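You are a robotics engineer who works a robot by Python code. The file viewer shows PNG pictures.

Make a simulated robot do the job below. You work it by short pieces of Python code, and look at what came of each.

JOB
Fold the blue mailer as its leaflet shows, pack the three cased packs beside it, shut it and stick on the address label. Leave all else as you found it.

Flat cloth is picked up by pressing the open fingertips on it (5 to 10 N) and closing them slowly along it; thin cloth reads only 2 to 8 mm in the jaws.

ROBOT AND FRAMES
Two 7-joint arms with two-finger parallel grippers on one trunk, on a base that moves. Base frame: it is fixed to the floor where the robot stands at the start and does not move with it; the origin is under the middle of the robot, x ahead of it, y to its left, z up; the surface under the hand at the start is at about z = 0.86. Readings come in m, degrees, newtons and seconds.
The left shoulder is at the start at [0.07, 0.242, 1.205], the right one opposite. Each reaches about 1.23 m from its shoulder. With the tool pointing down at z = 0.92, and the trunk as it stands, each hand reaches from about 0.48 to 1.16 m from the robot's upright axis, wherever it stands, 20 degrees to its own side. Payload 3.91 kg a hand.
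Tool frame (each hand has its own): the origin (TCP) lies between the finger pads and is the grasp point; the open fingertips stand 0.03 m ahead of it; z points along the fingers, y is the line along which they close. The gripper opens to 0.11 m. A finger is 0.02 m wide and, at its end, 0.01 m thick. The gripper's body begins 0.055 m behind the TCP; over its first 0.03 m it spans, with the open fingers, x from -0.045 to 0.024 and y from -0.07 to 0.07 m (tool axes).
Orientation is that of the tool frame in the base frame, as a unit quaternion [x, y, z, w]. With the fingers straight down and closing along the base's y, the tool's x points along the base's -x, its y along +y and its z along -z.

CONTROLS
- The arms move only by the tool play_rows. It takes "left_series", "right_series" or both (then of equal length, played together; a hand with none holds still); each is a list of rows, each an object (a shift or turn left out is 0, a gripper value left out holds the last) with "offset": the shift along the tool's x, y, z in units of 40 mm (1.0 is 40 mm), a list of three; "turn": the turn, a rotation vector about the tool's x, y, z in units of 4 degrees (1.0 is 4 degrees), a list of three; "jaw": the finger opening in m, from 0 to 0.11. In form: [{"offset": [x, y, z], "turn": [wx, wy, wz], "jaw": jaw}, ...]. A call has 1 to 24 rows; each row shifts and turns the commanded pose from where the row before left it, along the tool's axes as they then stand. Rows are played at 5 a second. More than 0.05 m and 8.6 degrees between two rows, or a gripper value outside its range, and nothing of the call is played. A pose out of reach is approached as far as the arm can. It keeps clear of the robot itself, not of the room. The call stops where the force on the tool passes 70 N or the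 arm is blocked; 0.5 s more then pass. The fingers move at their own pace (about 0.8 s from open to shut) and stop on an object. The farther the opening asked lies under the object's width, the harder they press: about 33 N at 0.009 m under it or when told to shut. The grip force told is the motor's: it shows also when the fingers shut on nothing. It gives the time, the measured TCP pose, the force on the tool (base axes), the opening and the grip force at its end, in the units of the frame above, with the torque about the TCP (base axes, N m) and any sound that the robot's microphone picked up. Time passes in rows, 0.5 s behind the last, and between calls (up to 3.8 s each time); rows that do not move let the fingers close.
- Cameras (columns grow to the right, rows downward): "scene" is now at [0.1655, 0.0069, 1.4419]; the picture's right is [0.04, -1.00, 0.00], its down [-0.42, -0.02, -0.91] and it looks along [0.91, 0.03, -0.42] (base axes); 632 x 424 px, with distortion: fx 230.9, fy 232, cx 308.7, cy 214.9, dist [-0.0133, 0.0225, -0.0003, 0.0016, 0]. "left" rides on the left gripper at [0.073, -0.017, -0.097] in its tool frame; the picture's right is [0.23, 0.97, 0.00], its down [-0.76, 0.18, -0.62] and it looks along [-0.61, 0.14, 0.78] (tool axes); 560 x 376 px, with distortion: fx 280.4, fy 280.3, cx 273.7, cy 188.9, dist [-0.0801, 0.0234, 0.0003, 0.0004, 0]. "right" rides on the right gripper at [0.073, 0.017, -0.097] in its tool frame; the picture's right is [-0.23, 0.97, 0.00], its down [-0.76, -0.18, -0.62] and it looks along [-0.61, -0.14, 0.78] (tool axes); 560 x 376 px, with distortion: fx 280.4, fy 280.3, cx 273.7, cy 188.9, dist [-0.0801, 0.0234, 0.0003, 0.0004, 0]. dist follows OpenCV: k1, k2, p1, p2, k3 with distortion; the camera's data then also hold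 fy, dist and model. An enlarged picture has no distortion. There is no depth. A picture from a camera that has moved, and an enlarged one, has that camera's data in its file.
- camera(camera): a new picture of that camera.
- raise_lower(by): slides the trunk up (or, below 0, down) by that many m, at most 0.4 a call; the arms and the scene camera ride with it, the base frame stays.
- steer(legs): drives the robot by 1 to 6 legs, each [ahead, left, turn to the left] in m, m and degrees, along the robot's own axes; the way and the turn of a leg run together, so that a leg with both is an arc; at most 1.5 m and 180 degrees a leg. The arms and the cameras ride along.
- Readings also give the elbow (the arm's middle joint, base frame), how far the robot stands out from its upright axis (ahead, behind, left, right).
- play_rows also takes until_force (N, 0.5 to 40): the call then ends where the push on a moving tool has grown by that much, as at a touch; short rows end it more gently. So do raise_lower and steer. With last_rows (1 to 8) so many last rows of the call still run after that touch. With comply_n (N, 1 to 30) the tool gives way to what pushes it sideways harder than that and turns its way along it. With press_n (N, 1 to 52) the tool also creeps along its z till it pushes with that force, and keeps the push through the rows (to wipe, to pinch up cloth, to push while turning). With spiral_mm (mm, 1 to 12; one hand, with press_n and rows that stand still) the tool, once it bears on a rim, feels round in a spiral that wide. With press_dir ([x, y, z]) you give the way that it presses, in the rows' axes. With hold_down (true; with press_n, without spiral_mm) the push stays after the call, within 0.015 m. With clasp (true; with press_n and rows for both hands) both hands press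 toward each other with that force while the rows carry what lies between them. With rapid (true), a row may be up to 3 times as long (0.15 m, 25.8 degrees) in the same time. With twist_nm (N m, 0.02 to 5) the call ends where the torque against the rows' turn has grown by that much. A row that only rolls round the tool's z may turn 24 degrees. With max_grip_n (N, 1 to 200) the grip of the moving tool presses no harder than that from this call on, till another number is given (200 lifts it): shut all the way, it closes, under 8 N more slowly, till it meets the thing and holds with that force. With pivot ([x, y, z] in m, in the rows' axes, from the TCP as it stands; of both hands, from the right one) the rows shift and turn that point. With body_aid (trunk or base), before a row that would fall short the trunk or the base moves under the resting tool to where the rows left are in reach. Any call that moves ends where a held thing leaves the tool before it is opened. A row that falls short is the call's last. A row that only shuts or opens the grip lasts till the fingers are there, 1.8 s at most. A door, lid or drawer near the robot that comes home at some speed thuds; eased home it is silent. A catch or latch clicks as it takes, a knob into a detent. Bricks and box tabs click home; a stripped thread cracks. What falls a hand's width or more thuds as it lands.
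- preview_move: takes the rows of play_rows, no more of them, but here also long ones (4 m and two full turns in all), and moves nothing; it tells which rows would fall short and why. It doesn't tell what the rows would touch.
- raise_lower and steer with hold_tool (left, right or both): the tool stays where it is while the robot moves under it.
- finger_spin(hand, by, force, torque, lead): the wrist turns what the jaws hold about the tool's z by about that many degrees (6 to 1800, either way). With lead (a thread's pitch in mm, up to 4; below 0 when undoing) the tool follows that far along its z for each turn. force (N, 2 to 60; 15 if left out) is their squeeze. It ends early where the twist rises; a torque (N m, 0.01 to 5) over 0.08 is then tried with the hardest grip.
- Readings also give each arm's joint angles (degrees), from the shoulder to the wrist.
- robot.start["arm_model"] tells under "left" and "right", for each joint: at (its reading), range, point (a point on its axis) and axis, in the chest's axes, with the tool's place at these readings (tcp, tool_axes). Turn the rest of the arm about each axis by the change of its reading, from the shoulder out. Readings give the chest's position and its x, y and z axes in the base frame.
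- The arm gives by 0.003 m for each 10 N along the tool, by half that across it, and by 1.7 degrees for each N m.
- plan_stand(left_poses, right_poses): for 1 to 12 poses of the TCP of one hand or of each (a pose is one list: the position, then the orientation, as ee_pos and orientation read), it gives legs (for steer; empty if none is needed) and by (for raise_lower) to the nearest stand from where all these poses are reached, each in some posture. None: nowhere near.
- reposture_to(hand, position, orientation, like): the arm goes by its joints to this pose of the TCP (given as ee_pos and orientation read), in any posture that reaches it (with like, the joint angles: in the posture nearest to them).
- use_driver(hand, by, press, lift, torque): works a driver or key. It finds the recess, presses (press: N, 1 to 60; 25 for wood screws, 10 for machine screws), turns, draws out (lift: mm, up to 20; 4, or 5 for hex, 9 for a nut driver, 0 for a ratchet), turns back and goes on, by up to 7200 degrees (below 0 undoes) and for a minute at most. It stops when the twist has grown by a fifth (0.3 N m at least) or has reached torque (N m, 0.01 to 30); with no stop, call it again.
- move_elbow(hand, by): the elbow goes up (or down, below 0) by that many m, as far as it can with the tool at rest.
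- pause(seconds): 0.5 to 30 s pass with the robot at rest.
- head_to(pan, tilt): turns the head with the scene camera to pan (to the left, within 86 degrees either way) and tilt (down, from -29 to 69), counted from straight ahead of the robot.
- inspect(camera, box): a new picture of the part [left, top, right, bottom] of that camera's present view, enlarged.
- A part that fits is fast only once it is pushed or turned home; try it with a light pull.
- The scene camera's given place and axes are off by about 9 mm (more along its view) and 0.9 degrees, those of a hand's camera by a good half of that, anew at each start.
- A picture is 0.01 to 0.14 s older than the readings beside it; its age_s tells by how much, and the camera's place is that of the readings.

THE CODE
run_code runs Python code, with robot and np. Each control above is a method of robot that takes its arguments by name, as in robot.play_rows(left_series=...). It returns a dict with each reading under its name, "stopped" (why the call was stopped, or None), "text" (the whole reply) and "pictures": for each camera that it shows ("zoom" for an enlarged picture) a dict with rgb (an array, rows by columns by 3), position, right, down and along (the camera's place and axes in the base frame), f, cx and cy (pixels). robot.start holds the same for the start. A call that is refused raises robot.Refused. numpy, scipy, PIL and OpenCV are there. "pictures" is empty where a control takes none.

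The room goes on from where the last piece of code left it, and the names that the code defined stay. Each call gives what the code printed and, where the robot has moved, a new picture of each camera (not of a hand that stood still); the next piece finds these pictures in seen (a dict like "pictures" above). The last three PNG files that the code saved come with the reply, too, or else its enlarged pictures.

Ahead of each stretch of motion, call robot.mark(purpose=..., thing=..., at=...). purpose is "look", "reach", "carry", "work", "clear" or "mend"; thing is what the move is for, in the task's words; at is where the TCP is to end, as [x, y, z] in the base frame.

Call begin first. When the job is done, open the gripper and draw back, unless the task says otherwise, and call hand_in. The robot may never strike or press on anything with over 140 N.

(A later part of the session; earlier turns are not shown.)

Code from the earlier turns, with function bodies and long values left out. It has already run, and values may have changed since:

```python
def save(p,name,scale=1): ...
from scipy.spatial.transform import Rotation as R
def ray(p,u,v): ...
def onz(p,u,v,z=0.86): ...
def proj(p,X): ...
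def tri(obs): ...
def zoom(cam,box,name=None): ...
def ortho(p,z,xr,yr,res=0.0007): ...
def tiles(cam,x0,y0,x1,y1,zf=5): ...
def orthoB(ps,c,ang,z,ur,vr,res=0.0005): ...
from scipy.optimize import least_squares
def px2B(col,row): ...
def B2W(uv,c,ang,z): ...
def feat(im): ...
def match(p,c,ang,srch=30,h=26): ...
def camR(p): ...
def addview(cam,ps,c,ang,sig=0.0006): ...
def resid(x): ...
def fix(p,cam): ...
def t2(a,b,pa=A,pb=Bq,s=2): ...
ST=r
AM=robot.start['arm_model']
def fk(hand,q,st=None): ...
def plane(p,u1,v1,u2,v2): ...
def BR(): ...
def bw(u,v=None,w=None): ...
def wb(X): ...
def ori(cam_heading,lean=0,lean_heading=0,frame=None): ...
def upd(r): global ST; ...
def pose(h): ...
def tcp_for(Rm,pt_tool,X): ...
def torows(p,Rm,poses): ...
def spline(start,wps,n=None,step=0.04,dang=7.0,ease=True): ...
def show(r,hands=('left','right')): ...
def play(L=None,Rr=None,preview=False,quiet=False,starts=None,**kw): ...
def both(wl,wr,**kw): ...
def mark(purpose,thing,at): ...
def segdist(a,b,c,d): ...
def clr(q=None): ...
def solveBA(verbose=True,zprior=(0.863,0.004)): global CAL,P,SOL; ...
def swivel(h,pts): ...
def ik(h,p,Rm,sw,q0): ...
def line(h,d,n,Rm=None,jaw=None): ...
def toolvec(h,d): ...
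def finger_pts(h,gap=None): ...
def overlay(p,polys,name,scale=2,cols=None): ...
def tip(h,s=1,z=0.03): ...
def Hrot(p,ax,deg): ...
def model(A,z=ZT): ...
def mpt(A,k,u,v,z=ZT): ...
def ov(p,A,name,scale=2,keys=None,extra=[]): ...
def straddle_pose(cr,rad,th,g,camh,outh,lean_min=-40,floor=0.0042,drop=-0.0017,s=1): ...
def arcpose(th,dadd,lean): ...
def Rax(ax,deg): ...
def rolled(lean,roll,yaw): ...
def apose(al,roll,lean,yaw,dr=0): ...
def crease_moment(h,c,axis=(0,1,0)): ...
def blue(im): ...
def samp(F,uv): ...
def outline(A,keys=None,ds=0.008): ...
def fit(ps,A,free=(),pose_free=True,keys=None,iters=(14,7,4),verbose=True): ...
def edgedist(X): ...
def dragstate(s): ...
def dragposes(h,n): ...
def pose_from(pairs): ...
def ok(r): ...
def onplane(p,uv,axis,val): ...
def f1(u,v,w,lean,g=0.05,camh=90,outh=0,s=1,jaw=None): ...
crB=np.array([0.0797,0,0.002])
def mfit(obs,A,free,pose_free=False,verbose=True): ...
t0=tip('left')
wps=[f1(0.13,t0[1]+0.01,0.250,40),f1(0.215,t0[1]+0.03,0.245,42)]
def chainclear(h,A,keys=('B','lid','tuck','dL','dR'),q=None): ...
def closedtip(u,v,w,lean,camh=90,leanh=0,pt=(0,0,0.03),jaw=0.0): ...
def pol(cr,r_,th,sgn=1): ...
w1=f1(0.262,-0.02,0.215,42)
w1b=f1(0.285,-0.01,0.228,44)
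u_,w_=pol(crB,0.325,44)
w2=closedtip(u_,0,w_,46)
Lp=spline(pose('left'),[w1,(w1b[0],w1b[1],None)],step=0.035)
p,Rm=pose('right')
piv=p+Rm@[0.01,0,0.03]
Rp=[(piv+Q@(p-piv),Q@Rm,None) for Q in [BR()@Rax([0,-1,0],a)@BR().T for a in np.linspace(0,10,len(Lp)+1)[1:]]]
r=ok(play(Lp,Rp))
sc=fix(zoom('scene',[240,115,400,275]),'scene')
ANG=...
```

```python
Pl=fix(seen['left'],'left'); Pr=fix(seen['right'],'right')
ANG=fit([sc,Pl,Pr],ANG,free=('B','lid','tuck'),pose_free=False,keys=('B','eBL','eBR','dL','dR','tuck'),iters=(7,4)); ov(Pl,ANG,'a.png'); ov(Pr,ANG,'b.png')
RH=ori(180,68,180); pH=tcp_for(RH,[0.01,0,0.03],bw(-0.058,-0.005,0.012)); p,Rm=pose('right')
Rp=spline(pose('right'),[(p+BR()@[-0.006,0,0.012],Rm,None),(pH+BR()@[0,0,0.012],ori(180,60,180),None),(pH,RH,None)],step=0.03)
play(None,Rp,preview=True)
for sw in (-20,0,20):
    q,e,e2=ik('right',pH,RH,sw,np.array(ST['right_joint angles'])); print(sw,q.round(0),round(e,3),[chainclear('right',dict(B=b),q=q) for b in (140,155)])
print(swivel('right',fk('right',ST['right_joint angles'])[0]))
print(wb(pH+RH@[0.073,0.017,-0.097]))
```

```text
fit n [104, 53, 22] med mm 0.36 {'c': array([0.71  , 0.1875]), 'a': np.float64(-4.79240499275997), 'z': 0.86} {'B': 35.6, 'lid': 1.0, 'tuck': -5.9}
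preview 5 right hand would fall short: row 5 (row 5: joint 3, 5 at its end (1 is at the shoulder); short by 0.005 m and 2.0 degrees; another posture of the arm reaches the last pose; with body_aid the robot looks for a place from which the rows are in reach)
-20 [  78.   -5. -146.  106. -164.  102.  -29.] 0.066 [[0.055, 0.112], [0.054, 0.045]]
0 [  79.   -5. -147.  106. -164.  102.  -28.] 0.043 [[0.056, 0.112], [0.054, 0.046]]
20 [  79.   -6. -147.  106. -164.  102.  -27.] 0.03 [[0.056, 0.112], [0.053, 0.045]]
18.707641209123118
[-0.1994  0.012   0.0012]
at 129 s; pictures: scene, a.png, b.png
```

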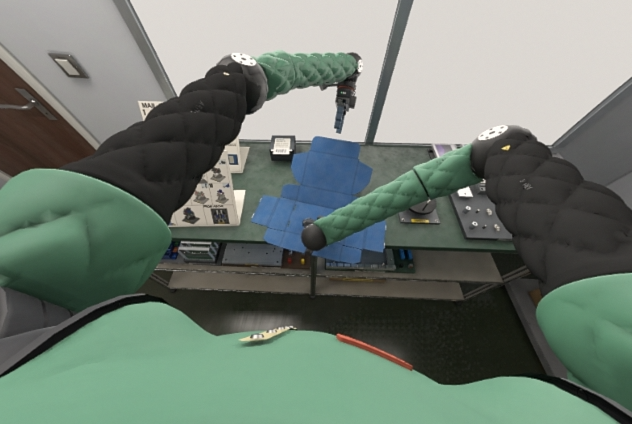

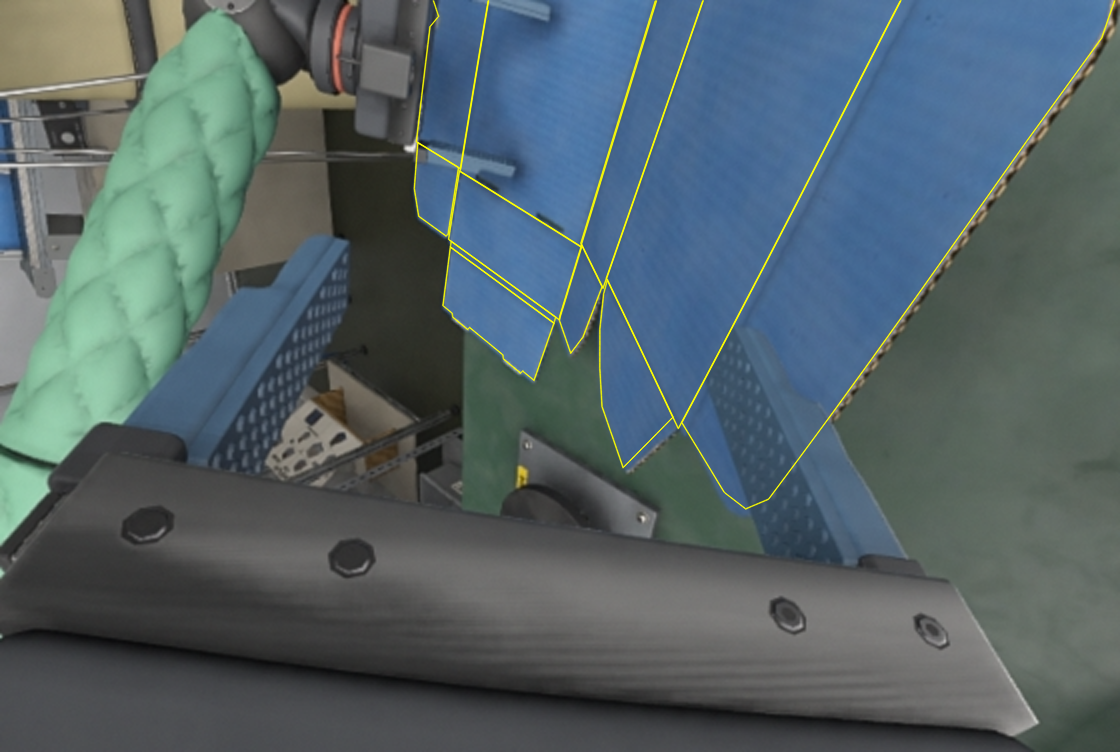

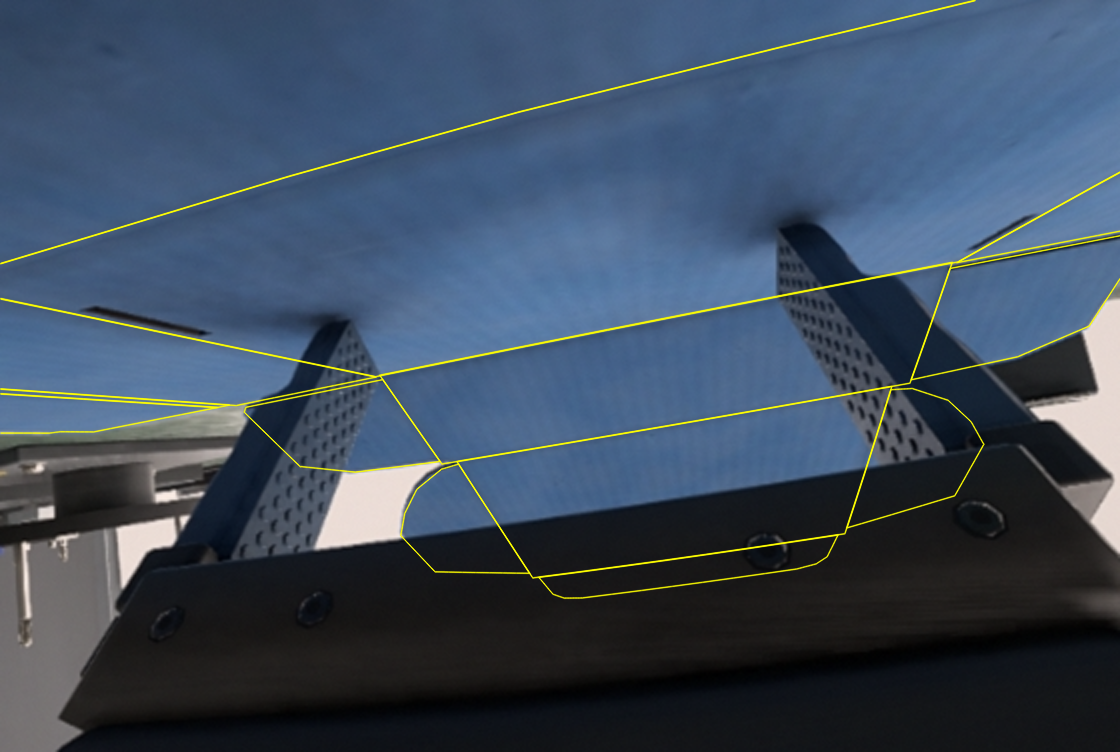

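```python
def ikfree(h,p,Rm,sw,q0):
    def f(q):
        pts,t,Rt=fk(h,q); return np.r_[(t-p)*10,R.from_matrix(Rm.T@Rt).as_rotvec()*2,np.radians((swivel(h,pts)-sw+180)%360-180)]
    s=least_squares(f,np.array(q0,float),max_nfev=40); return s.x,np.abs(s.fun).max()
def feas(h,p,Rm,q0=None,sws=(-30,-10,10,30,50),pr=True,tag=''):
    q0=np.array(ST[h+'_joint angles'] if q0 is None else q0,float); lo,hi=np.array(AM[h]['range']).T; best=None
    p0,R0=fk(h,q0)[1:]; sw0=swivel(h,fk(h,q0)[0]); rv=R.from_matrix(R0.T@Rm).as_rotvec()
    for sw in sws:
        q=q0.copy()
        for a in (0.33,0.66,1): q,e=ikfree(h,p0+(p-p0)*a,R0@R.from_rotvec(rv*a).as_matrix(),sw0+(sw-sw0)*a,q)
        mg=np.minimum(q-lo,hi-q).min() if e<1e-3 else -999
        if best is None or mg>best[0]: best=(mg,sw,q)
    if pr: print(tag,h,'margin %.0f'%best[0],'sw',best[1],best[2].round(0),clr(best[2]) if h=='left' else '')
    return best
for hd in (180,200,220,245,270):
    Rm=ori(hd,66,hd); b=feas('right',tcp_for(Rm,[0.01,0,0.03],bw(-0.055,-0.04,0.004)),Rm,tag='hold %d'%hd); print('   ',[chainclear('right',dict(B=x),q=b[2]) for x in (140,155)])
for camh in (90,180):
    Rm=ori(camh,45,180); feas('left',tcp_for(Rm,[0,0,0.03],bw(-0.13,0.0,-0.02)),Rm,tag='fronthook cam%d'%camh); feas('right',tcp_for(Rm,[0,0,0.03],bw(-0.13,-0.07,-0.02)),Rm,tag='fronthook cam%d'%camh)
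for ln,u,w in ((45,0.29,0.14),(50,0.085,0.065),(30,0.03,0.04)):
    p,Rm,_=closedtip(u,0,w,ln); feas('left',p,Rm,tag='back %d'%ln)
```

```text
hold 180 right margin -7 sw 30 [  77.    2. -145.  108. -171.  101.  -32.] 
    [[0.055, 0.111], [0.046, 0.047]]
hold 200 right margin -19 sw 50 [  84.   -3. -157.  111. -183.   90.  -27.] 
    [[0.068, 0.106], [0.05, 0.043]]
hold 220 right margin -42 sw 50 [  84.    7. -156.  112. -206.   77.  -37.] 
    [[0.102, 0.093], [0.074, 0.035]]
hold 245 right margin -4 sw -30 [  20.   39.  -65.  108. -150.   15. -176.] 
    [[0.084, 0.065], [0.063, 0.014]]
hold 270 right margin -8 sw 10 [  60.   39. -111.  101. -172.  -11. -138.] 
    [[0.064, 0.028], [0.073, 0.009]]
fronthook cam90 left margin 24 sw -10 [  45.   40. -107.  120.  -11.  -78.   11.] [np.float64(0.314), np.float64(0.294), np.float64(0.311)]
fronthook cam90 right margin 1 sw 30 [  79.    3. -146.  115. -161.   87.   61.] 
fronthook cam180 left margin 24 sw -10 [  45.   40. -107.  120.  -11.  -78.  101.] [np.float64(0.314), np.float64(0.294), np.float64(0.311)]
fronthook cam180 right margin 1 sw 30 [  79.    3. -146.  115. -161.   87.  -29.] 
back 45 left margin -999 sw -30 [  71.   -8.  -58.    8.   61. -113.  -79.] [np.float64(0.372), np.float64(0.345), np.float64(0.433)]
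back 50 left margin 21 sw 30 [  80.   11. -126.   58.  133.  -94.  -58.] [np.float64(0.29), np.float64(0.239), np.float64(0.359)]
back 30 left margin 34 sw 10 [  73.   24. -108.   82.  102.  -81.  -40.] [np.float64(0.257), np.float64(0.186), np.float64(0.336)]
at 129 s; pictures: none, as the robot has not moved
```

```python
RH=ori(180,61,180); pH=tcp_for(RH,[0.01,0,0.03],bw(-0.056,-0.003,0.011)); p,Rm=pose('right'); R52=ori(180,51,180)
wr=[(p+BR()@[-0.008,0.002,0.016],Rm,None),(tcp_for(R52,[0.01,0,0.03],bw(-0.054,-0.005,0.02)),R52,None),(pH,RH,None)]
wl=[closedtip(0.315,0.02,0.235,25),closedtip(0.348,0.04,0.185,12),closedtip(0.342,0.04,0.145,12)]
Lp,Rp=both(wl,wr,step=0.03)
r=play(Lp,Rp,preview=True); assert 'every row' in r['text']
mark('reach','behind the lid of the blue mailer',Lp[-1][0])
r=ok(play(Lp,Rp,quiet=True)); p,Rm=pose('right'); print(wb(p+Rm@[0.01,0,0.03]),tip('left'))
mark('work','hold down the blue mailer',p-[0,0,0.008])
r=ok(play(None,line('right',[0,0,-0.022],5),until_force=8,quiet=True)); p,Rm=pose('right'); print(wb(p+Rm@[0.01,0,0.03]),r['stopped'])
r=ok(upd(robot.play_rows(right_series=[{'offset':[0,0,0]}]*3,press_n=22,press_dir=toolvec('right',[0,0,-1]),hold_down=True))); show(r)
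sc=fix(zoom('scene',[240,115,400,275]),'scene')
ANG=fit([sc],ANG,free=('B','lid'),keys=('B','eBL','dL','dR','tuck','SL','IL','IR','F','eFL','eFR'),iters=(14,7,4)); ov(sc,ANG,'a.png')
print([chainclear('right',dict(B=b)) for b in (135,145,150)])
```

```text
preview 8 every row is in reach
[-0.0556 -0.0048  0.0047] [0.3424 0.0401 0.1455]
[-0.0546 -0.0035  0.0037] stopped in row 2 (right hand): the force on the tool changed by as much as was asked; the commanded pose now lies on the row's line, as far along as the tool got
t 132.6 stopped: None
  left TCP(box) [0.3475 0.0404 0.1748] z [-0.2095 -0.0042 -0.9778] F(box) [ 0.4 -0.7 -0.3] gap 0.0 grip 25.8 q [83.2, 7.7, -113.6, 39.5, 110.3, -79.8, -66.0] elb [0.6653, 0.4029, 1.4017]
  right TCP(box) [-0.0782 -0.0038  0.0253] z [ 0.878   0.0026 -0.4787] F(box) [-0.2 -0.4 23.8] gap 0.1098 grip 0.1 q [79.1, -2.5, -144.2, 107.2, -164.6, 96.5, -30.5] elb [0.6516, -0.0736, 1.3483]
  > right joints allow a turn about the tool's z of: [200.0, -140.0]
  > stops so far: 1, the hardest at 92 N
fit n [152] med mm 0.2 {'c': array([0.709 , 0.1873]), 'a': np.float64(-4.866203662988664), 'z': 0.86} {'B': 36.2, 'lid': 0.3}
[[0.059, 0.122], [0.052, 0.083], [0.052, 0.058]]
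at 133 s; pictures: scene, right, left, a.png
```

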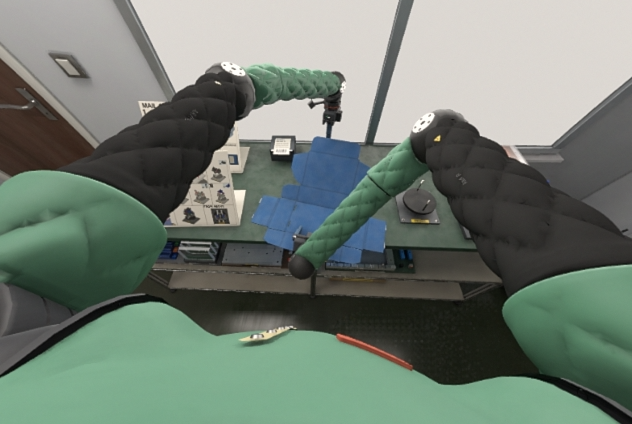

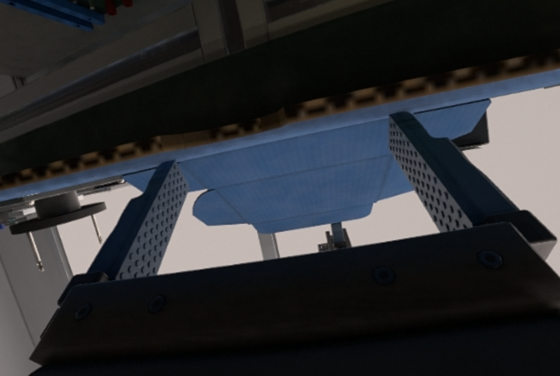

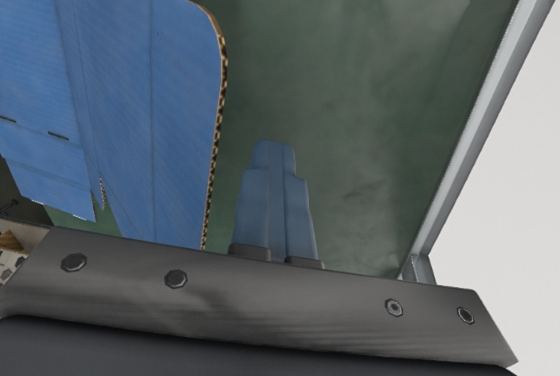

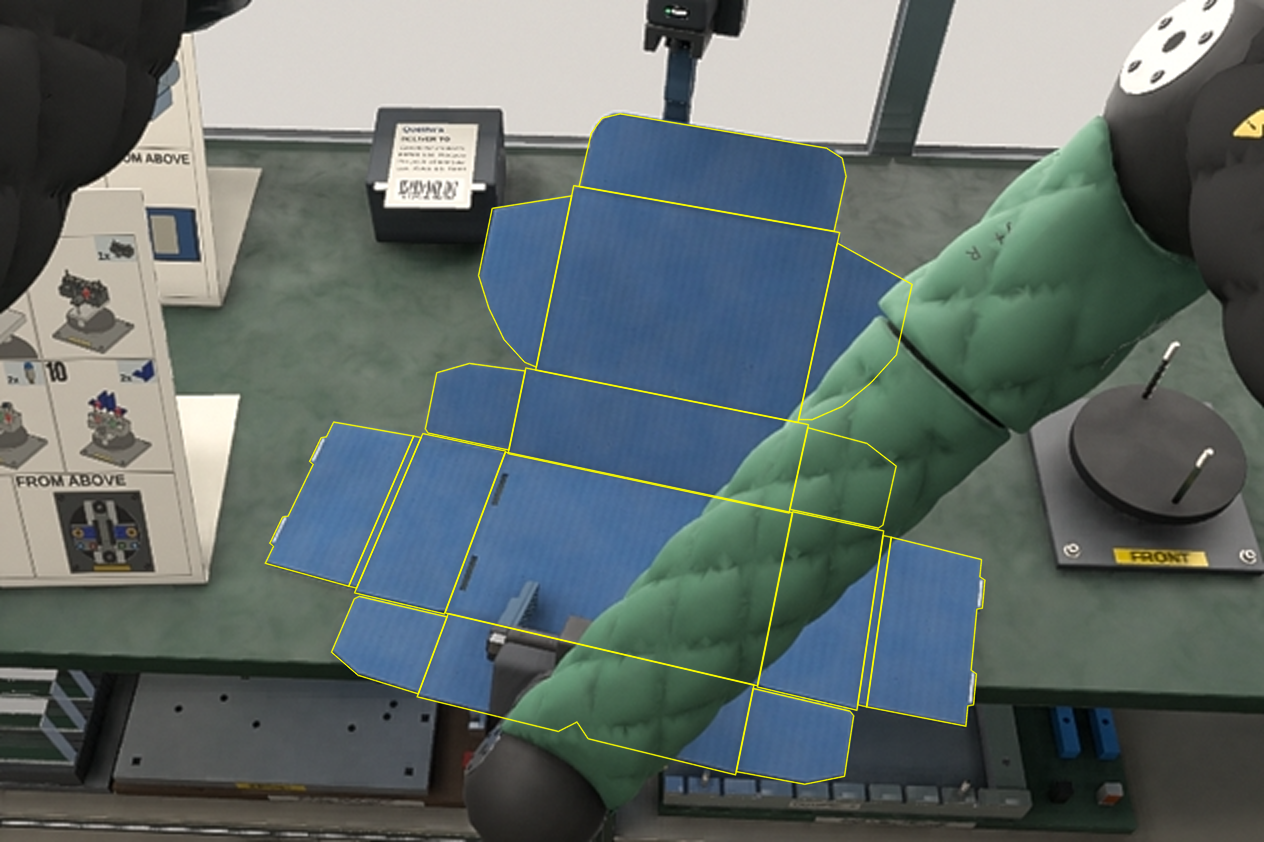

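```python
TIPPTS=np.array([[x,s*y,z] for x in (-0.01,0.01) for s in (1,-1) for y,z in ((0.005,0.03),(0.008,0.0285),(0.01,0.025))])
def push_pose(hinge,radial,normal,r_,Rm,half=0.0017,pts=None):
    """closed fingertip touching the outer face of a panel (box frame); normal points to the finger's side"""
    pts=TIPPTS if pts is None else pts; Q=(pts-[0,0,0.03])@(BR().T@Rm).T; d=(Q@normal); i=np.argsort(d)[:2]
    tipc=np.array(hinge)+radial*(r_-Q[i].mean(0)@radial)+normal*(half-d.min())
    return (tcp_for(Rm,[0,0,0.03],bw(tipc)),Rm,None)
def backpush(th,r_,lean,v):
    a=np.radians(th); return push_pose([0.0797,v,0.002],np.array([np.cos(a),0,np.sin(a)]),np.array([np.sin(a),0,-np.cos(a)]),r_,ori(90,lean,0))
print([chainclear('right',dict(B=b))[0] for b in range(100,150,5)])
wl=[closedtip(0.322,0.04,0.146,13,jaw=None)]
for th,r_,ln,v in ((36,0.277,17,0.04),(46,0.268,24,0.035),(58,0.258,33,0.03)):
    u_,w_=pol(crB,r_,th); wl.append(closedtip(u_,v,w_,ln,jaw=None))
wl+=[backpush(76,0.235,44,0.02),backpush(83,0.17,49,0.01),backpush(86,0.10,50,0.0),backpush(92,0.062,50,0.0)]
Lp=spline(pose('left'),wl,step=0.032)
Lp2=[backpush(th,0.06,ln,0) for th,ln in ((100,49),(110,46),(120,43),(130,40),(138,37),(143,35),(145,35))]
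r=play(Lp+Lp2,None,preview=True); assert 'every row' in r['text']
mark('work','fold the back wall past upright',Lp2[-1][0])
r=ok(play(Lp+Lp2,None)); print(tip('left'),crease_moment('left',crB))
sc=fix(zoom('scene',[240,150,400,300]),'scene'); ov(sc,dict(B=145),'a.png'); ov(fix(seen['left'],'left'),dict(B=145),'b.png')
```

```text
[0.168, 0.148, 0.129, 0.111, 0.095, 0.081, 0.068, 0.059, 0.055, 0.052]
preview 21 every row is in reach
t 137.2 stopped: None
  left TCP(box) [ 0.052  -0.0009  0.064 ] z [-0.5662 -0.0017 -0.8243] F(box) [10.9  0.7  1.6] gap 0.0 grip 26.3 q [78.8, 21.0, -117.3, 79.5, 112.9, -78.7, -43.2] elb [0.6329, 0.5275, 1.3591]
  right TCP(box) [-0.0767 -0.0034  0.0253] z [ 0.878   0.0037 -0.4787] F(box) [-1.3  0.3 22.6] gap 0.1098 grip 0.0 q [79.2, -2.4, -144.2, 107.3, -164.6, 96.5, -30.5] elb [0.6556, -0.0751, 1.3454]
  > left joints allow a turn about the tool's z of: [130.0, -230.0]
  > stops so far: 1, the hardest at 92 N
[ 0.035  -0.0009  0.0393] 0.5410403864501714
at 137 s; pictures: scene, left, a.png, b.png
```

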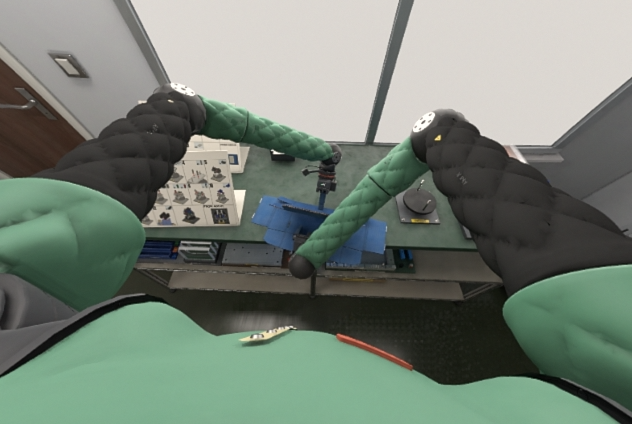

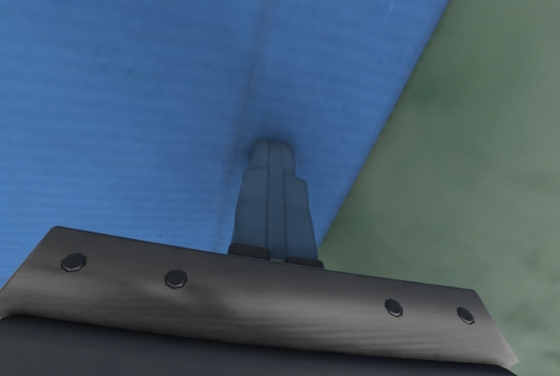

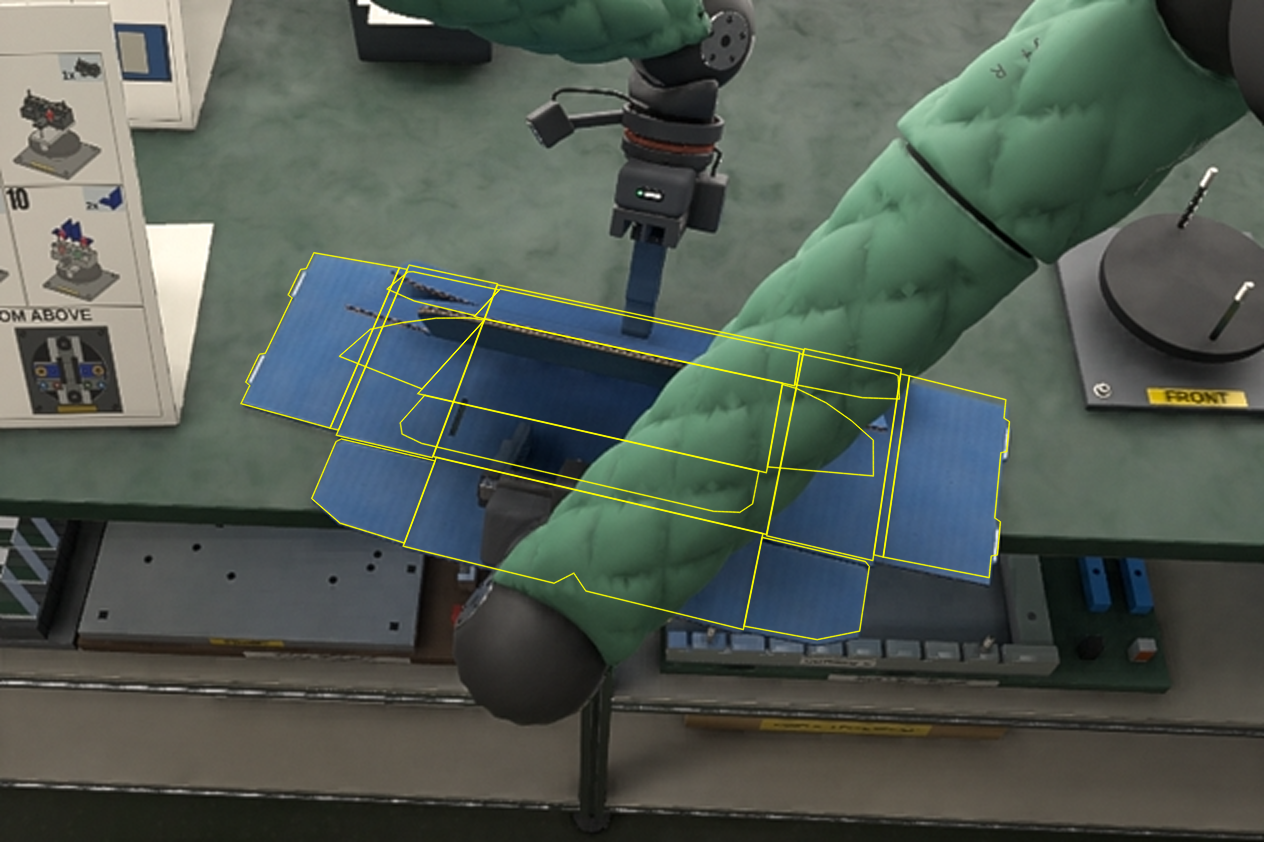

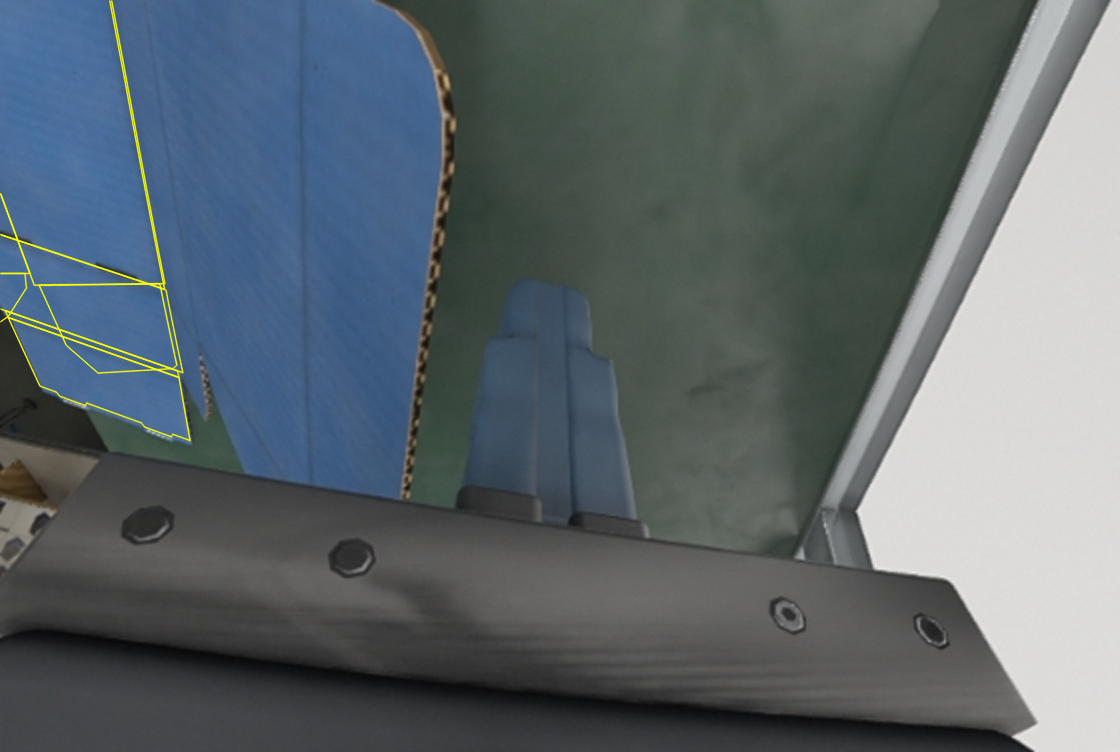

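```python
sc=fix(zoom('scene',[255,180,360,250]),'scene'); save(sc,'a.png',2)
Pr=fix(robot.camera(camera='right')['pictures']['right'],'right'); ov(Pr,dict(B=135,lid=-20),'b.png')
ov(fix(seen['left'],'left'),dict(B=135,lid=-20),'c.png')
```

```text
at 137 s; pictures: a.png, b.png, c.png
```

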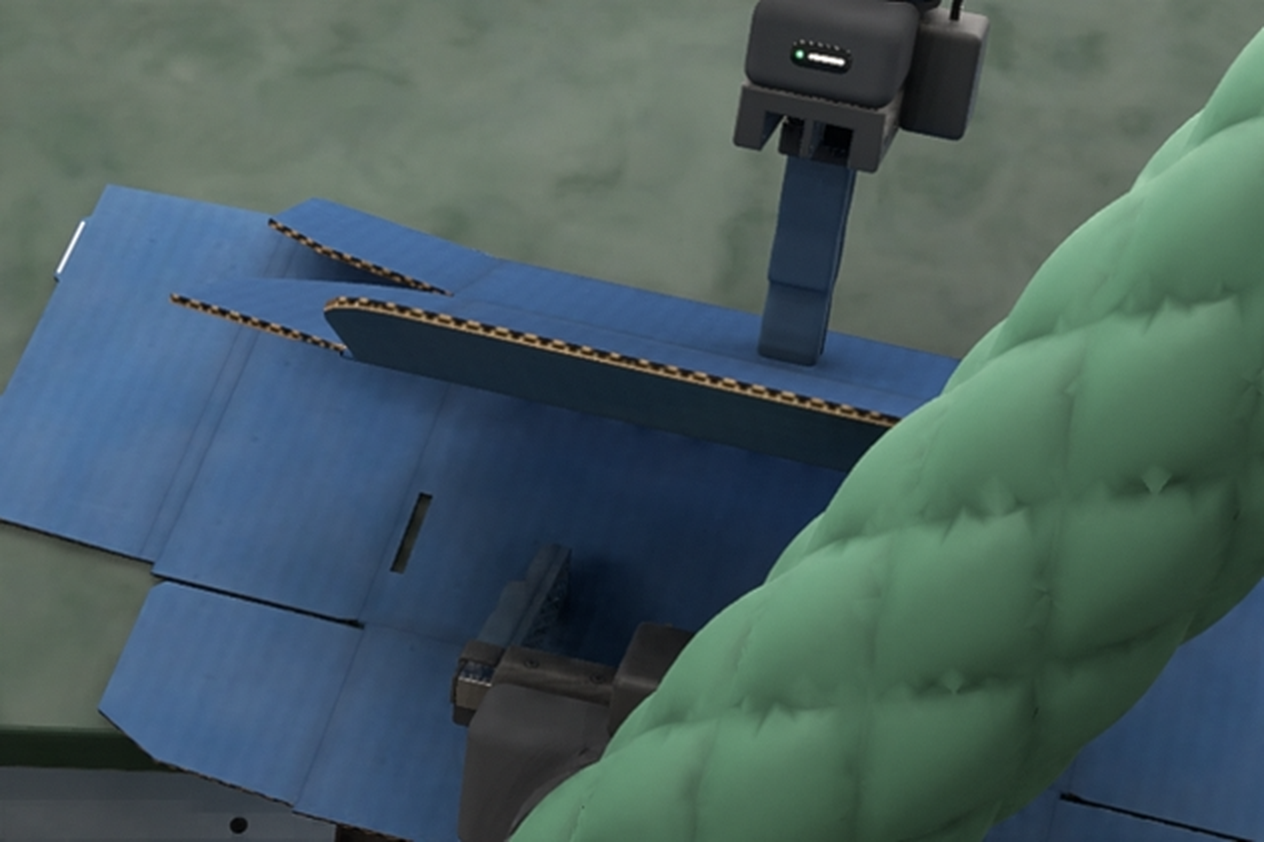

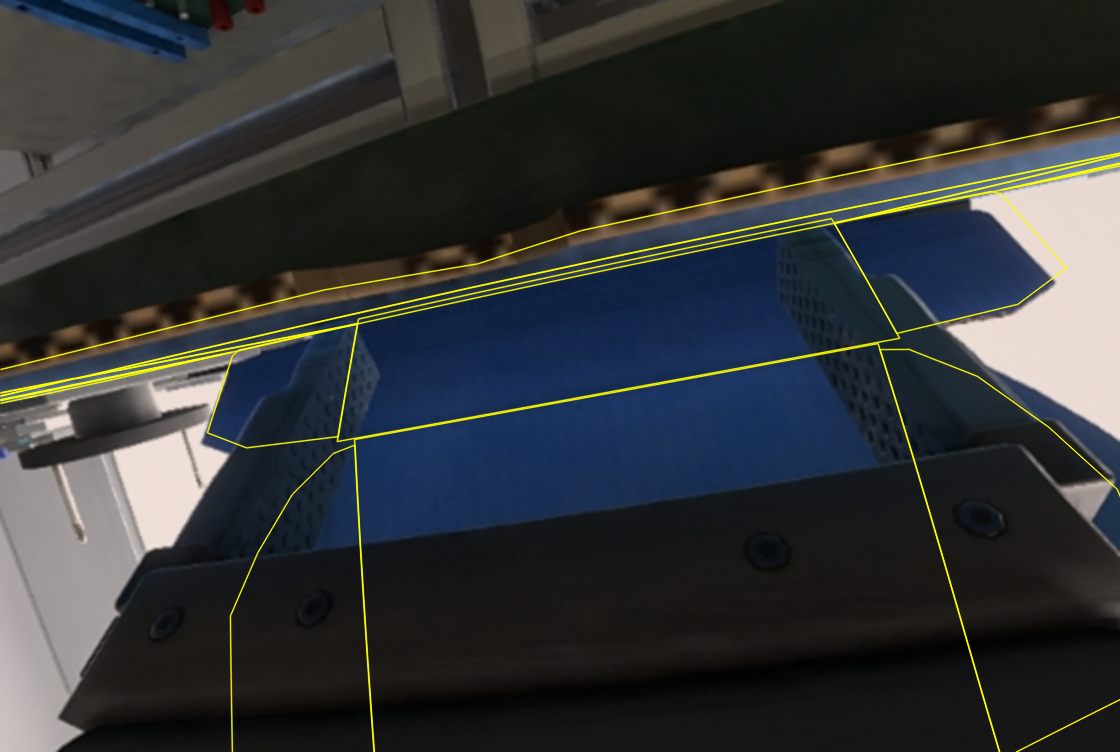

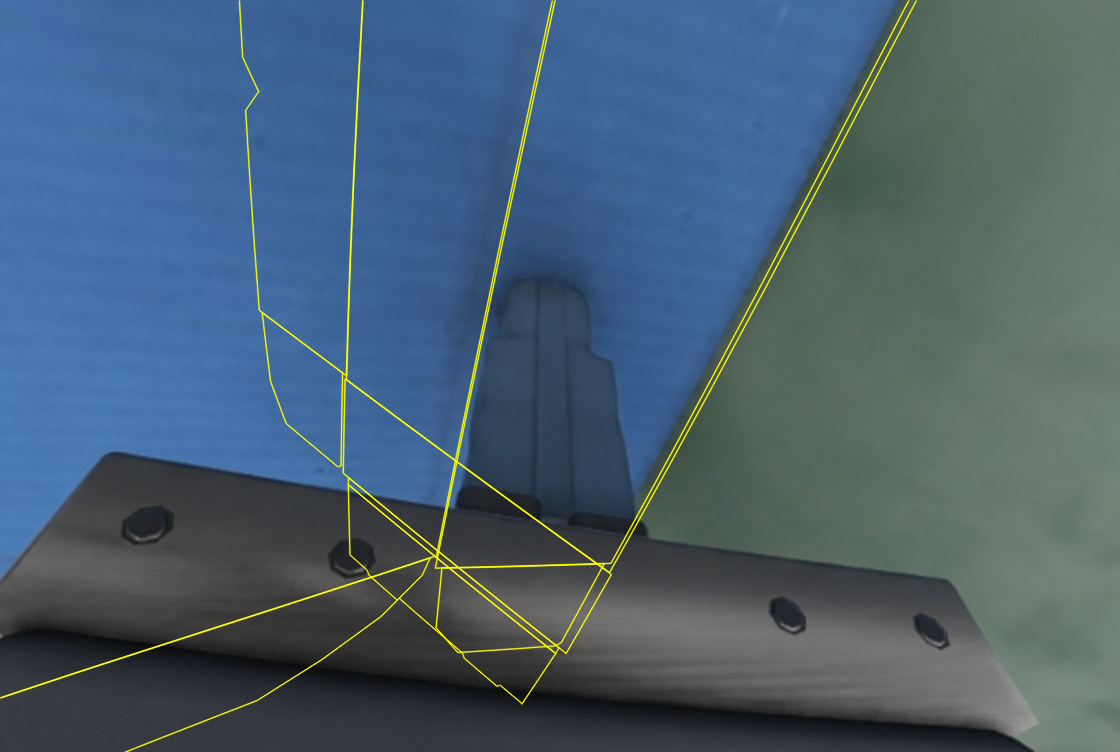

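```python
A=mfit([(sc,'eBL',0.150,0.118,450/2,293/2),(sc,'dL',0.2765,0.1733,172/2,297/2),(sc,'dL',0.298,0.1095,345/2,350/2),(sc,'tuck',0.372,0.085,362/2,301/2),(sc,'eBL',0.134,0.192,270/2,222/2)],dict(B=140,lid=-20,tuck=-10),('B','lid','tuck','eBL'))
Lp=[backpush(th,0.06,ln,0) for th,ln in ((140,36),(130,39),(118,42),(106,45),(94,48),(84,51),(76,54))]
mark('clear','back wall of the blue mailer',Lp[-1][0])
r=ok(play(Lp,None)); print(tip('left'))
sc=fix(zoom('scene',[240,125,400,285]),'scene'); save(sc,'a.png',2)
```

```text
{'B': 140.2, 'lid': -6.8, 'tuck': -23.4, 'eBL': -5.4} [0.709  0.1873] -4.87 res mm [-0.8 -0.1 -1.6 -0.1  1.  -0.2  4.6  0.5 -2.9 -0.4]
t 140.0 stopped: None
  left TCP(box) [ 0.1204 -0.0011  0.0698] z [-0.8142  0.0049 -0.5806] F(box) [ 0.2  0.5 -1.4] gap 0.0 grip 26.2 q [73.5, 10.3, -115.4, 51.4, 125.4, -103.0, -57.5] elb [0.6445, 0.4273, 1.3114]
  right TCP(box) [-0.0774 -0.0033  0.0253] z [ 0.878   0.0037 -0.4787] F(box) [-0.   0.2 21.3] gap 0.1098 grip 0.0 q [79.0, -2.5, -144.3, 107.1, -164.7, 96.4, -30.5] elb [0.6513, -0.0761, 1.3478]
  > left joints allow a turn about the tool's z of: [110.0, -240.0]
  > the right forearm leant on something, up to 5 N
  > stops so far: 1, the hardest at 92 N
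[ 0.096  -0.0009  0.0524]
at 140 s; pictures: scene, left, a.png
```

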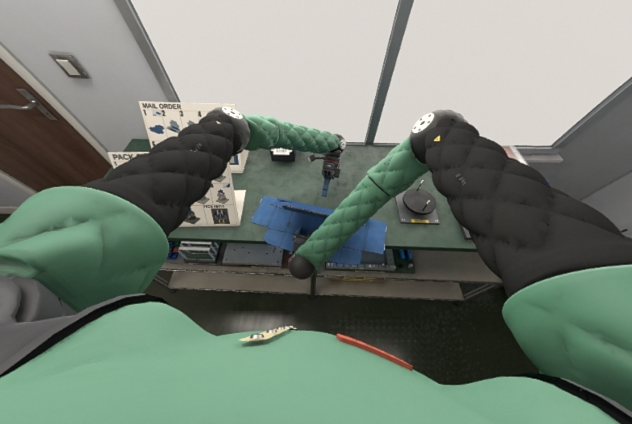

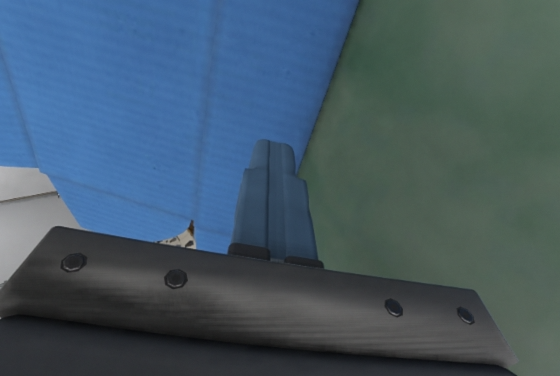

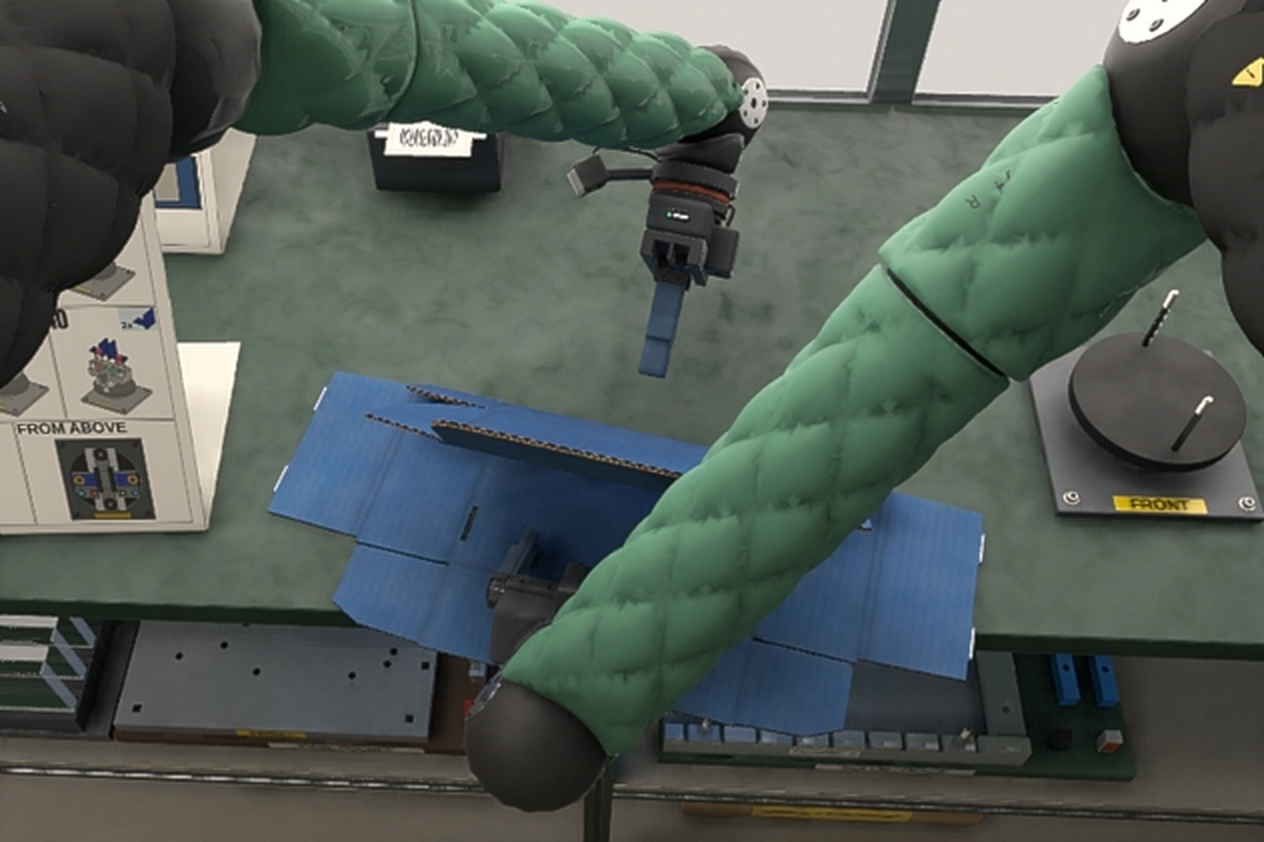

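```python
p,Rm=pose('right'); piv=p+Rm@[0.01,0,0.03]; q0=np.array(ST['right_joint angles']); lo,hi=np.array(AM['right']['range']).T
Acur=dict(B=138,lid=-6,tuck=-23)
print('now',chainclear('right',Acur),swivel('right',fk('right',q0)[0]))
ST0=ST
for dx,dy in ((0,0),(-0.06,0),(0,-0.08),(-0.06,-0.08),(-0.1,0)):
  ST=dict(ST0); ST['chest position']=list(np.array(ST0['chest position'])+[dx,dy,0])
  for dl in (0,-8,-16):
    Q=BR()@Rax([0,-1,0],dl)@BR().T; best=None
    for sw in range(-20,50,10):
        q,e=ikfree('right',piv+Q@(p-piv),Q@Rm,sw,q0)
        if e<1e-3 and np.minimum(q-lo,hi-q).min()>-1.5:
            best=(sw,q); break
    if best: print(dx,dy,dl,best[0],best[1].round(0),chainclear('right',Acur,q=best[1]),min(chainclear('right',dict(B=b),q=best[1])[0] for b in (115,125,132)))
ST=ST0
```

```text
now [0.077, 0.128] 31.3028755461276
0 0 0 30 [  78.   -2. -143.  106. -165.   96.  -32.] [0.072, 0.127] 0.059
0 0 -8 30 [  80.    0. -142.  108. -161.   88.  -34.] [0.069, 0.109] 0.058
0 0 -16 10 [  71.   13. -126.  108. -165.   86.  -52.] [0.066, 0.09] 0.052
-0.06 0 0 40 [  83.   -5. -147.  101. -161.   88.  -29.] [0.094, 0.127] 0.081
-0.06 0 -8 30 [  80.    3. -139.  103. -162.   83.  -39.] [0.087, 0.109] 0.073
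-0.06 0 -16 10 [  71.   14. -122.  103. -164.   81.  -58.] [0.083, 0.09] 0.068
0 -0.08 0 20 [  73.   -4. -136.  100. -165.   97.  -40.] [0.076, 0.127] 0.065
0 -0.08 -8 20 [  75.   -3. -134.  101. -160.   90.  -41.] [0.071, 0.109] 0.058
0 -0.08 -16 0 [  65.    8. -118.  102. -165.   89.  -59.] [0.071, 0.09] 0.057
-0.06 -0.08 0 30 [  78.   -7. -140.   95. -161.   89.  -37.] [0.096, 0.127] 0.082
-0.06 -0.08 -8 20 [  75.   -0. -132.   96. -161.   85.  -46.] [0.089, 0.109] 0.075
-0.06 -0.08 -16 0 [  65.    9. -115.   97. -165.   84.  -64.] [0.087, 0.09] 0.072
-0.1 0 0 40 [  83.   -3. -146.   98. -162.   84.  -32.] [0.107, 0.127] 0.092
-0.1 0 -8 30 [  80.    4. -138.   99. -162.   79.  -42.] [0.098, 0.109] 0.083
-0.1 0 -16 10 [  71.   14. -120.   99. -163.   78.  -61.] [0.093, 0.09] 0.076
at 140 s; pictures: none, as the robot has not moved
```

```python
Lp=[backpush(th,0.06,ln,0) for th,ln in ((86,50),(102,45),(117,40),(126,37))]
mark('mend','back wall of the blue mailer (free the lid from the forearm)',Lp[-1][0])
r=ok(play(Lp,None,quiet=True))
r=ok(upd(robot.steer(legs=[[-0.09,0.0,0]],hold_tool='both'))); show(r); print(r['robot x, y, heading'])
sc=fix(zoom('scene',[250,125,400,275]),'scene'); ov(sc,dict(B=126),'a.png')
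```

```text
t 143.5 stopped: None
  left TCP(box) [0.0668 0.0001 0.0719] z [-0.599  -0.0004 -0.8007] F(box) [-0.1  0.3  1.1] gap 0.0 grip 25.5 q [77.2, 13.4, -115.6, 58.1, 117.2, -88.3, -55.1] elb [0.5555, 0.4545, 1.3457]
  right TCP(box) [-0.0764 -0.0026  0.0263] z [ 0.8779  0.0064 -0.4787] F(box) [-1.5 -0.2 22.3] gap 0.1098 grip 0.1 q [81.9, -1.4, -144.2, 99.9, -164.0, 86.6, -33.1] elb [0.5712, -0.0861, 1.3756]
  > stops so far: 1, the hardest at 92 N
[-0.0282, 0.1186, 0.2]
at 143 s; pictures: scene, left, a.png
```

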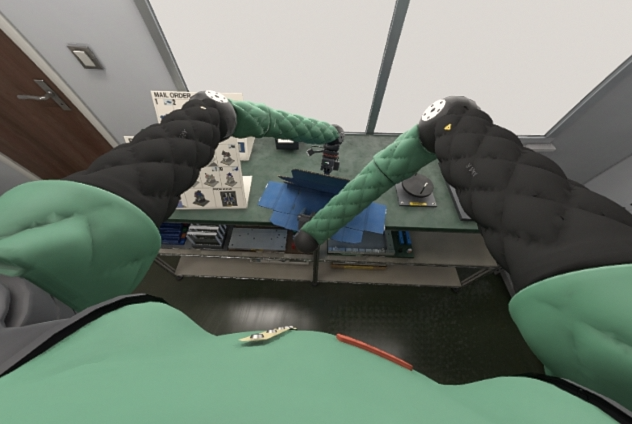

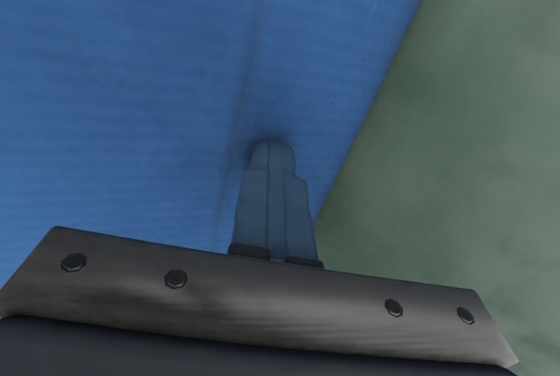

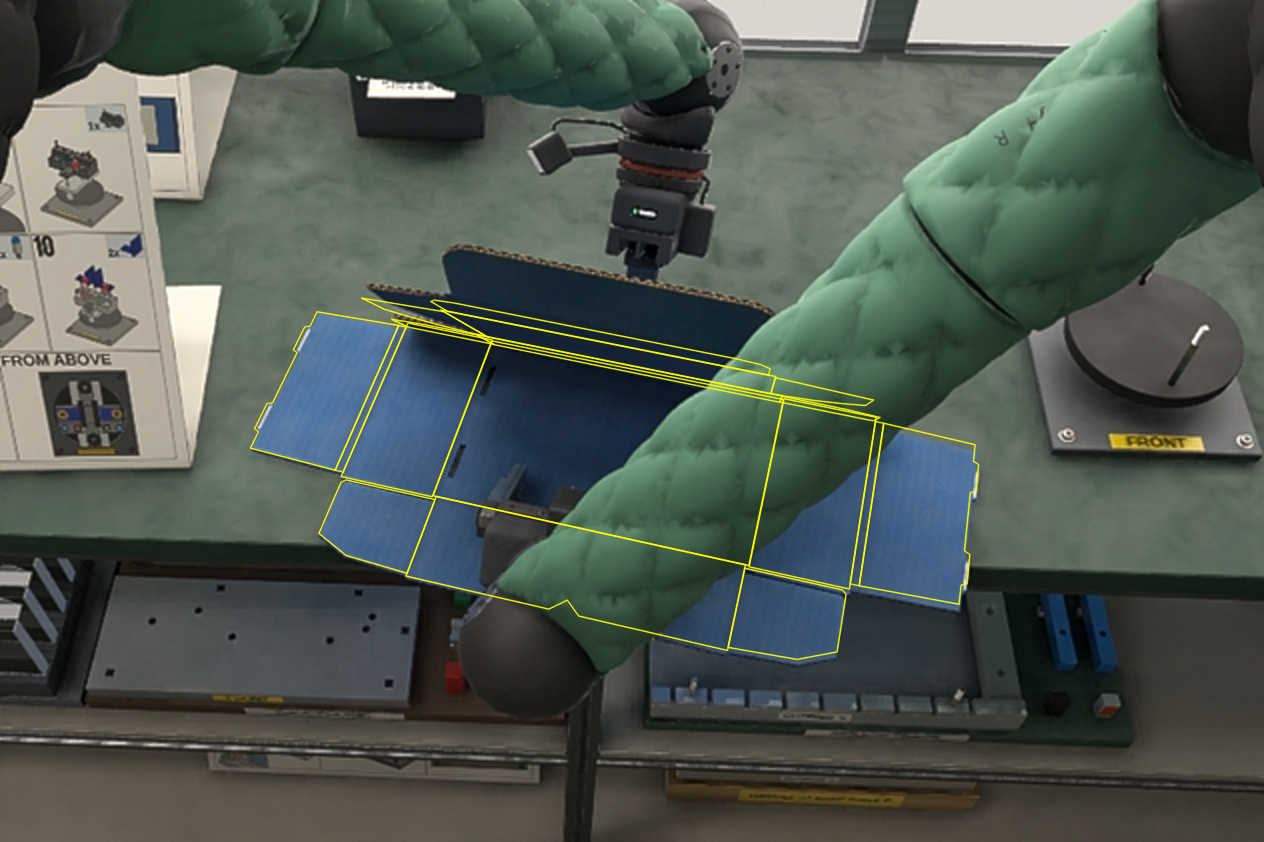

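```python
Lp=[backpush(th,0.06,ln,0) for th,ln in ((120,38),(110,40),(100,42),(90,44),(80,46),(72,48))]
r=play(Lp,None,preview=True)
mark('clear','back wall of the blue mailer',Lp[-1][0])
r=ok(play(Lp,None)); print(tip('left'))
sc=fix(zoom('scene',[250,115,400,265]),'scene'); Pl=fix(robot.camera(camera='left')['pictures']['left'],'left'); Pr=fix(robot.camera(camera='right')['pictures']['right'],'right')
save(sc,'a.png',2); save(Pr,'b.png',2)
```

```text
preview 6 every row is in reach
t 145.1 stopped: None
  left TCP(box) [0.1281 0.0001 0.0716] z [-0.7496  0.0023 -0.6619] F(box) [-0.2  0.3 -0.3] gap 0.0 grip 25.7 q [70.5, -1.4, -114.0, 22.2, 119.4, -108.9, -71.9] elb [0.5441, 0.3174, 1.2849]
  right TCP(box) [-0.0768 -0.0032  0.0258] z [ 0.8779  0.0064 -0.4787] F(box) [ 0.5  1.1 21.4] gap 0.1098 grip 0.0 q [81.9, -1.4, -144.2, 100.0, -163.9, 86.7, -33.2] elb [0.5694, -0.0852, 1.3721]
  > left joints allow a turn about the tool's z of: [0.0, 0.0]
  > stops so far: 1, the hardest at 92 N
[0.1056 0.0002 0.0517]
at 145 s; pictures: scene, left, a.png, b.png
```

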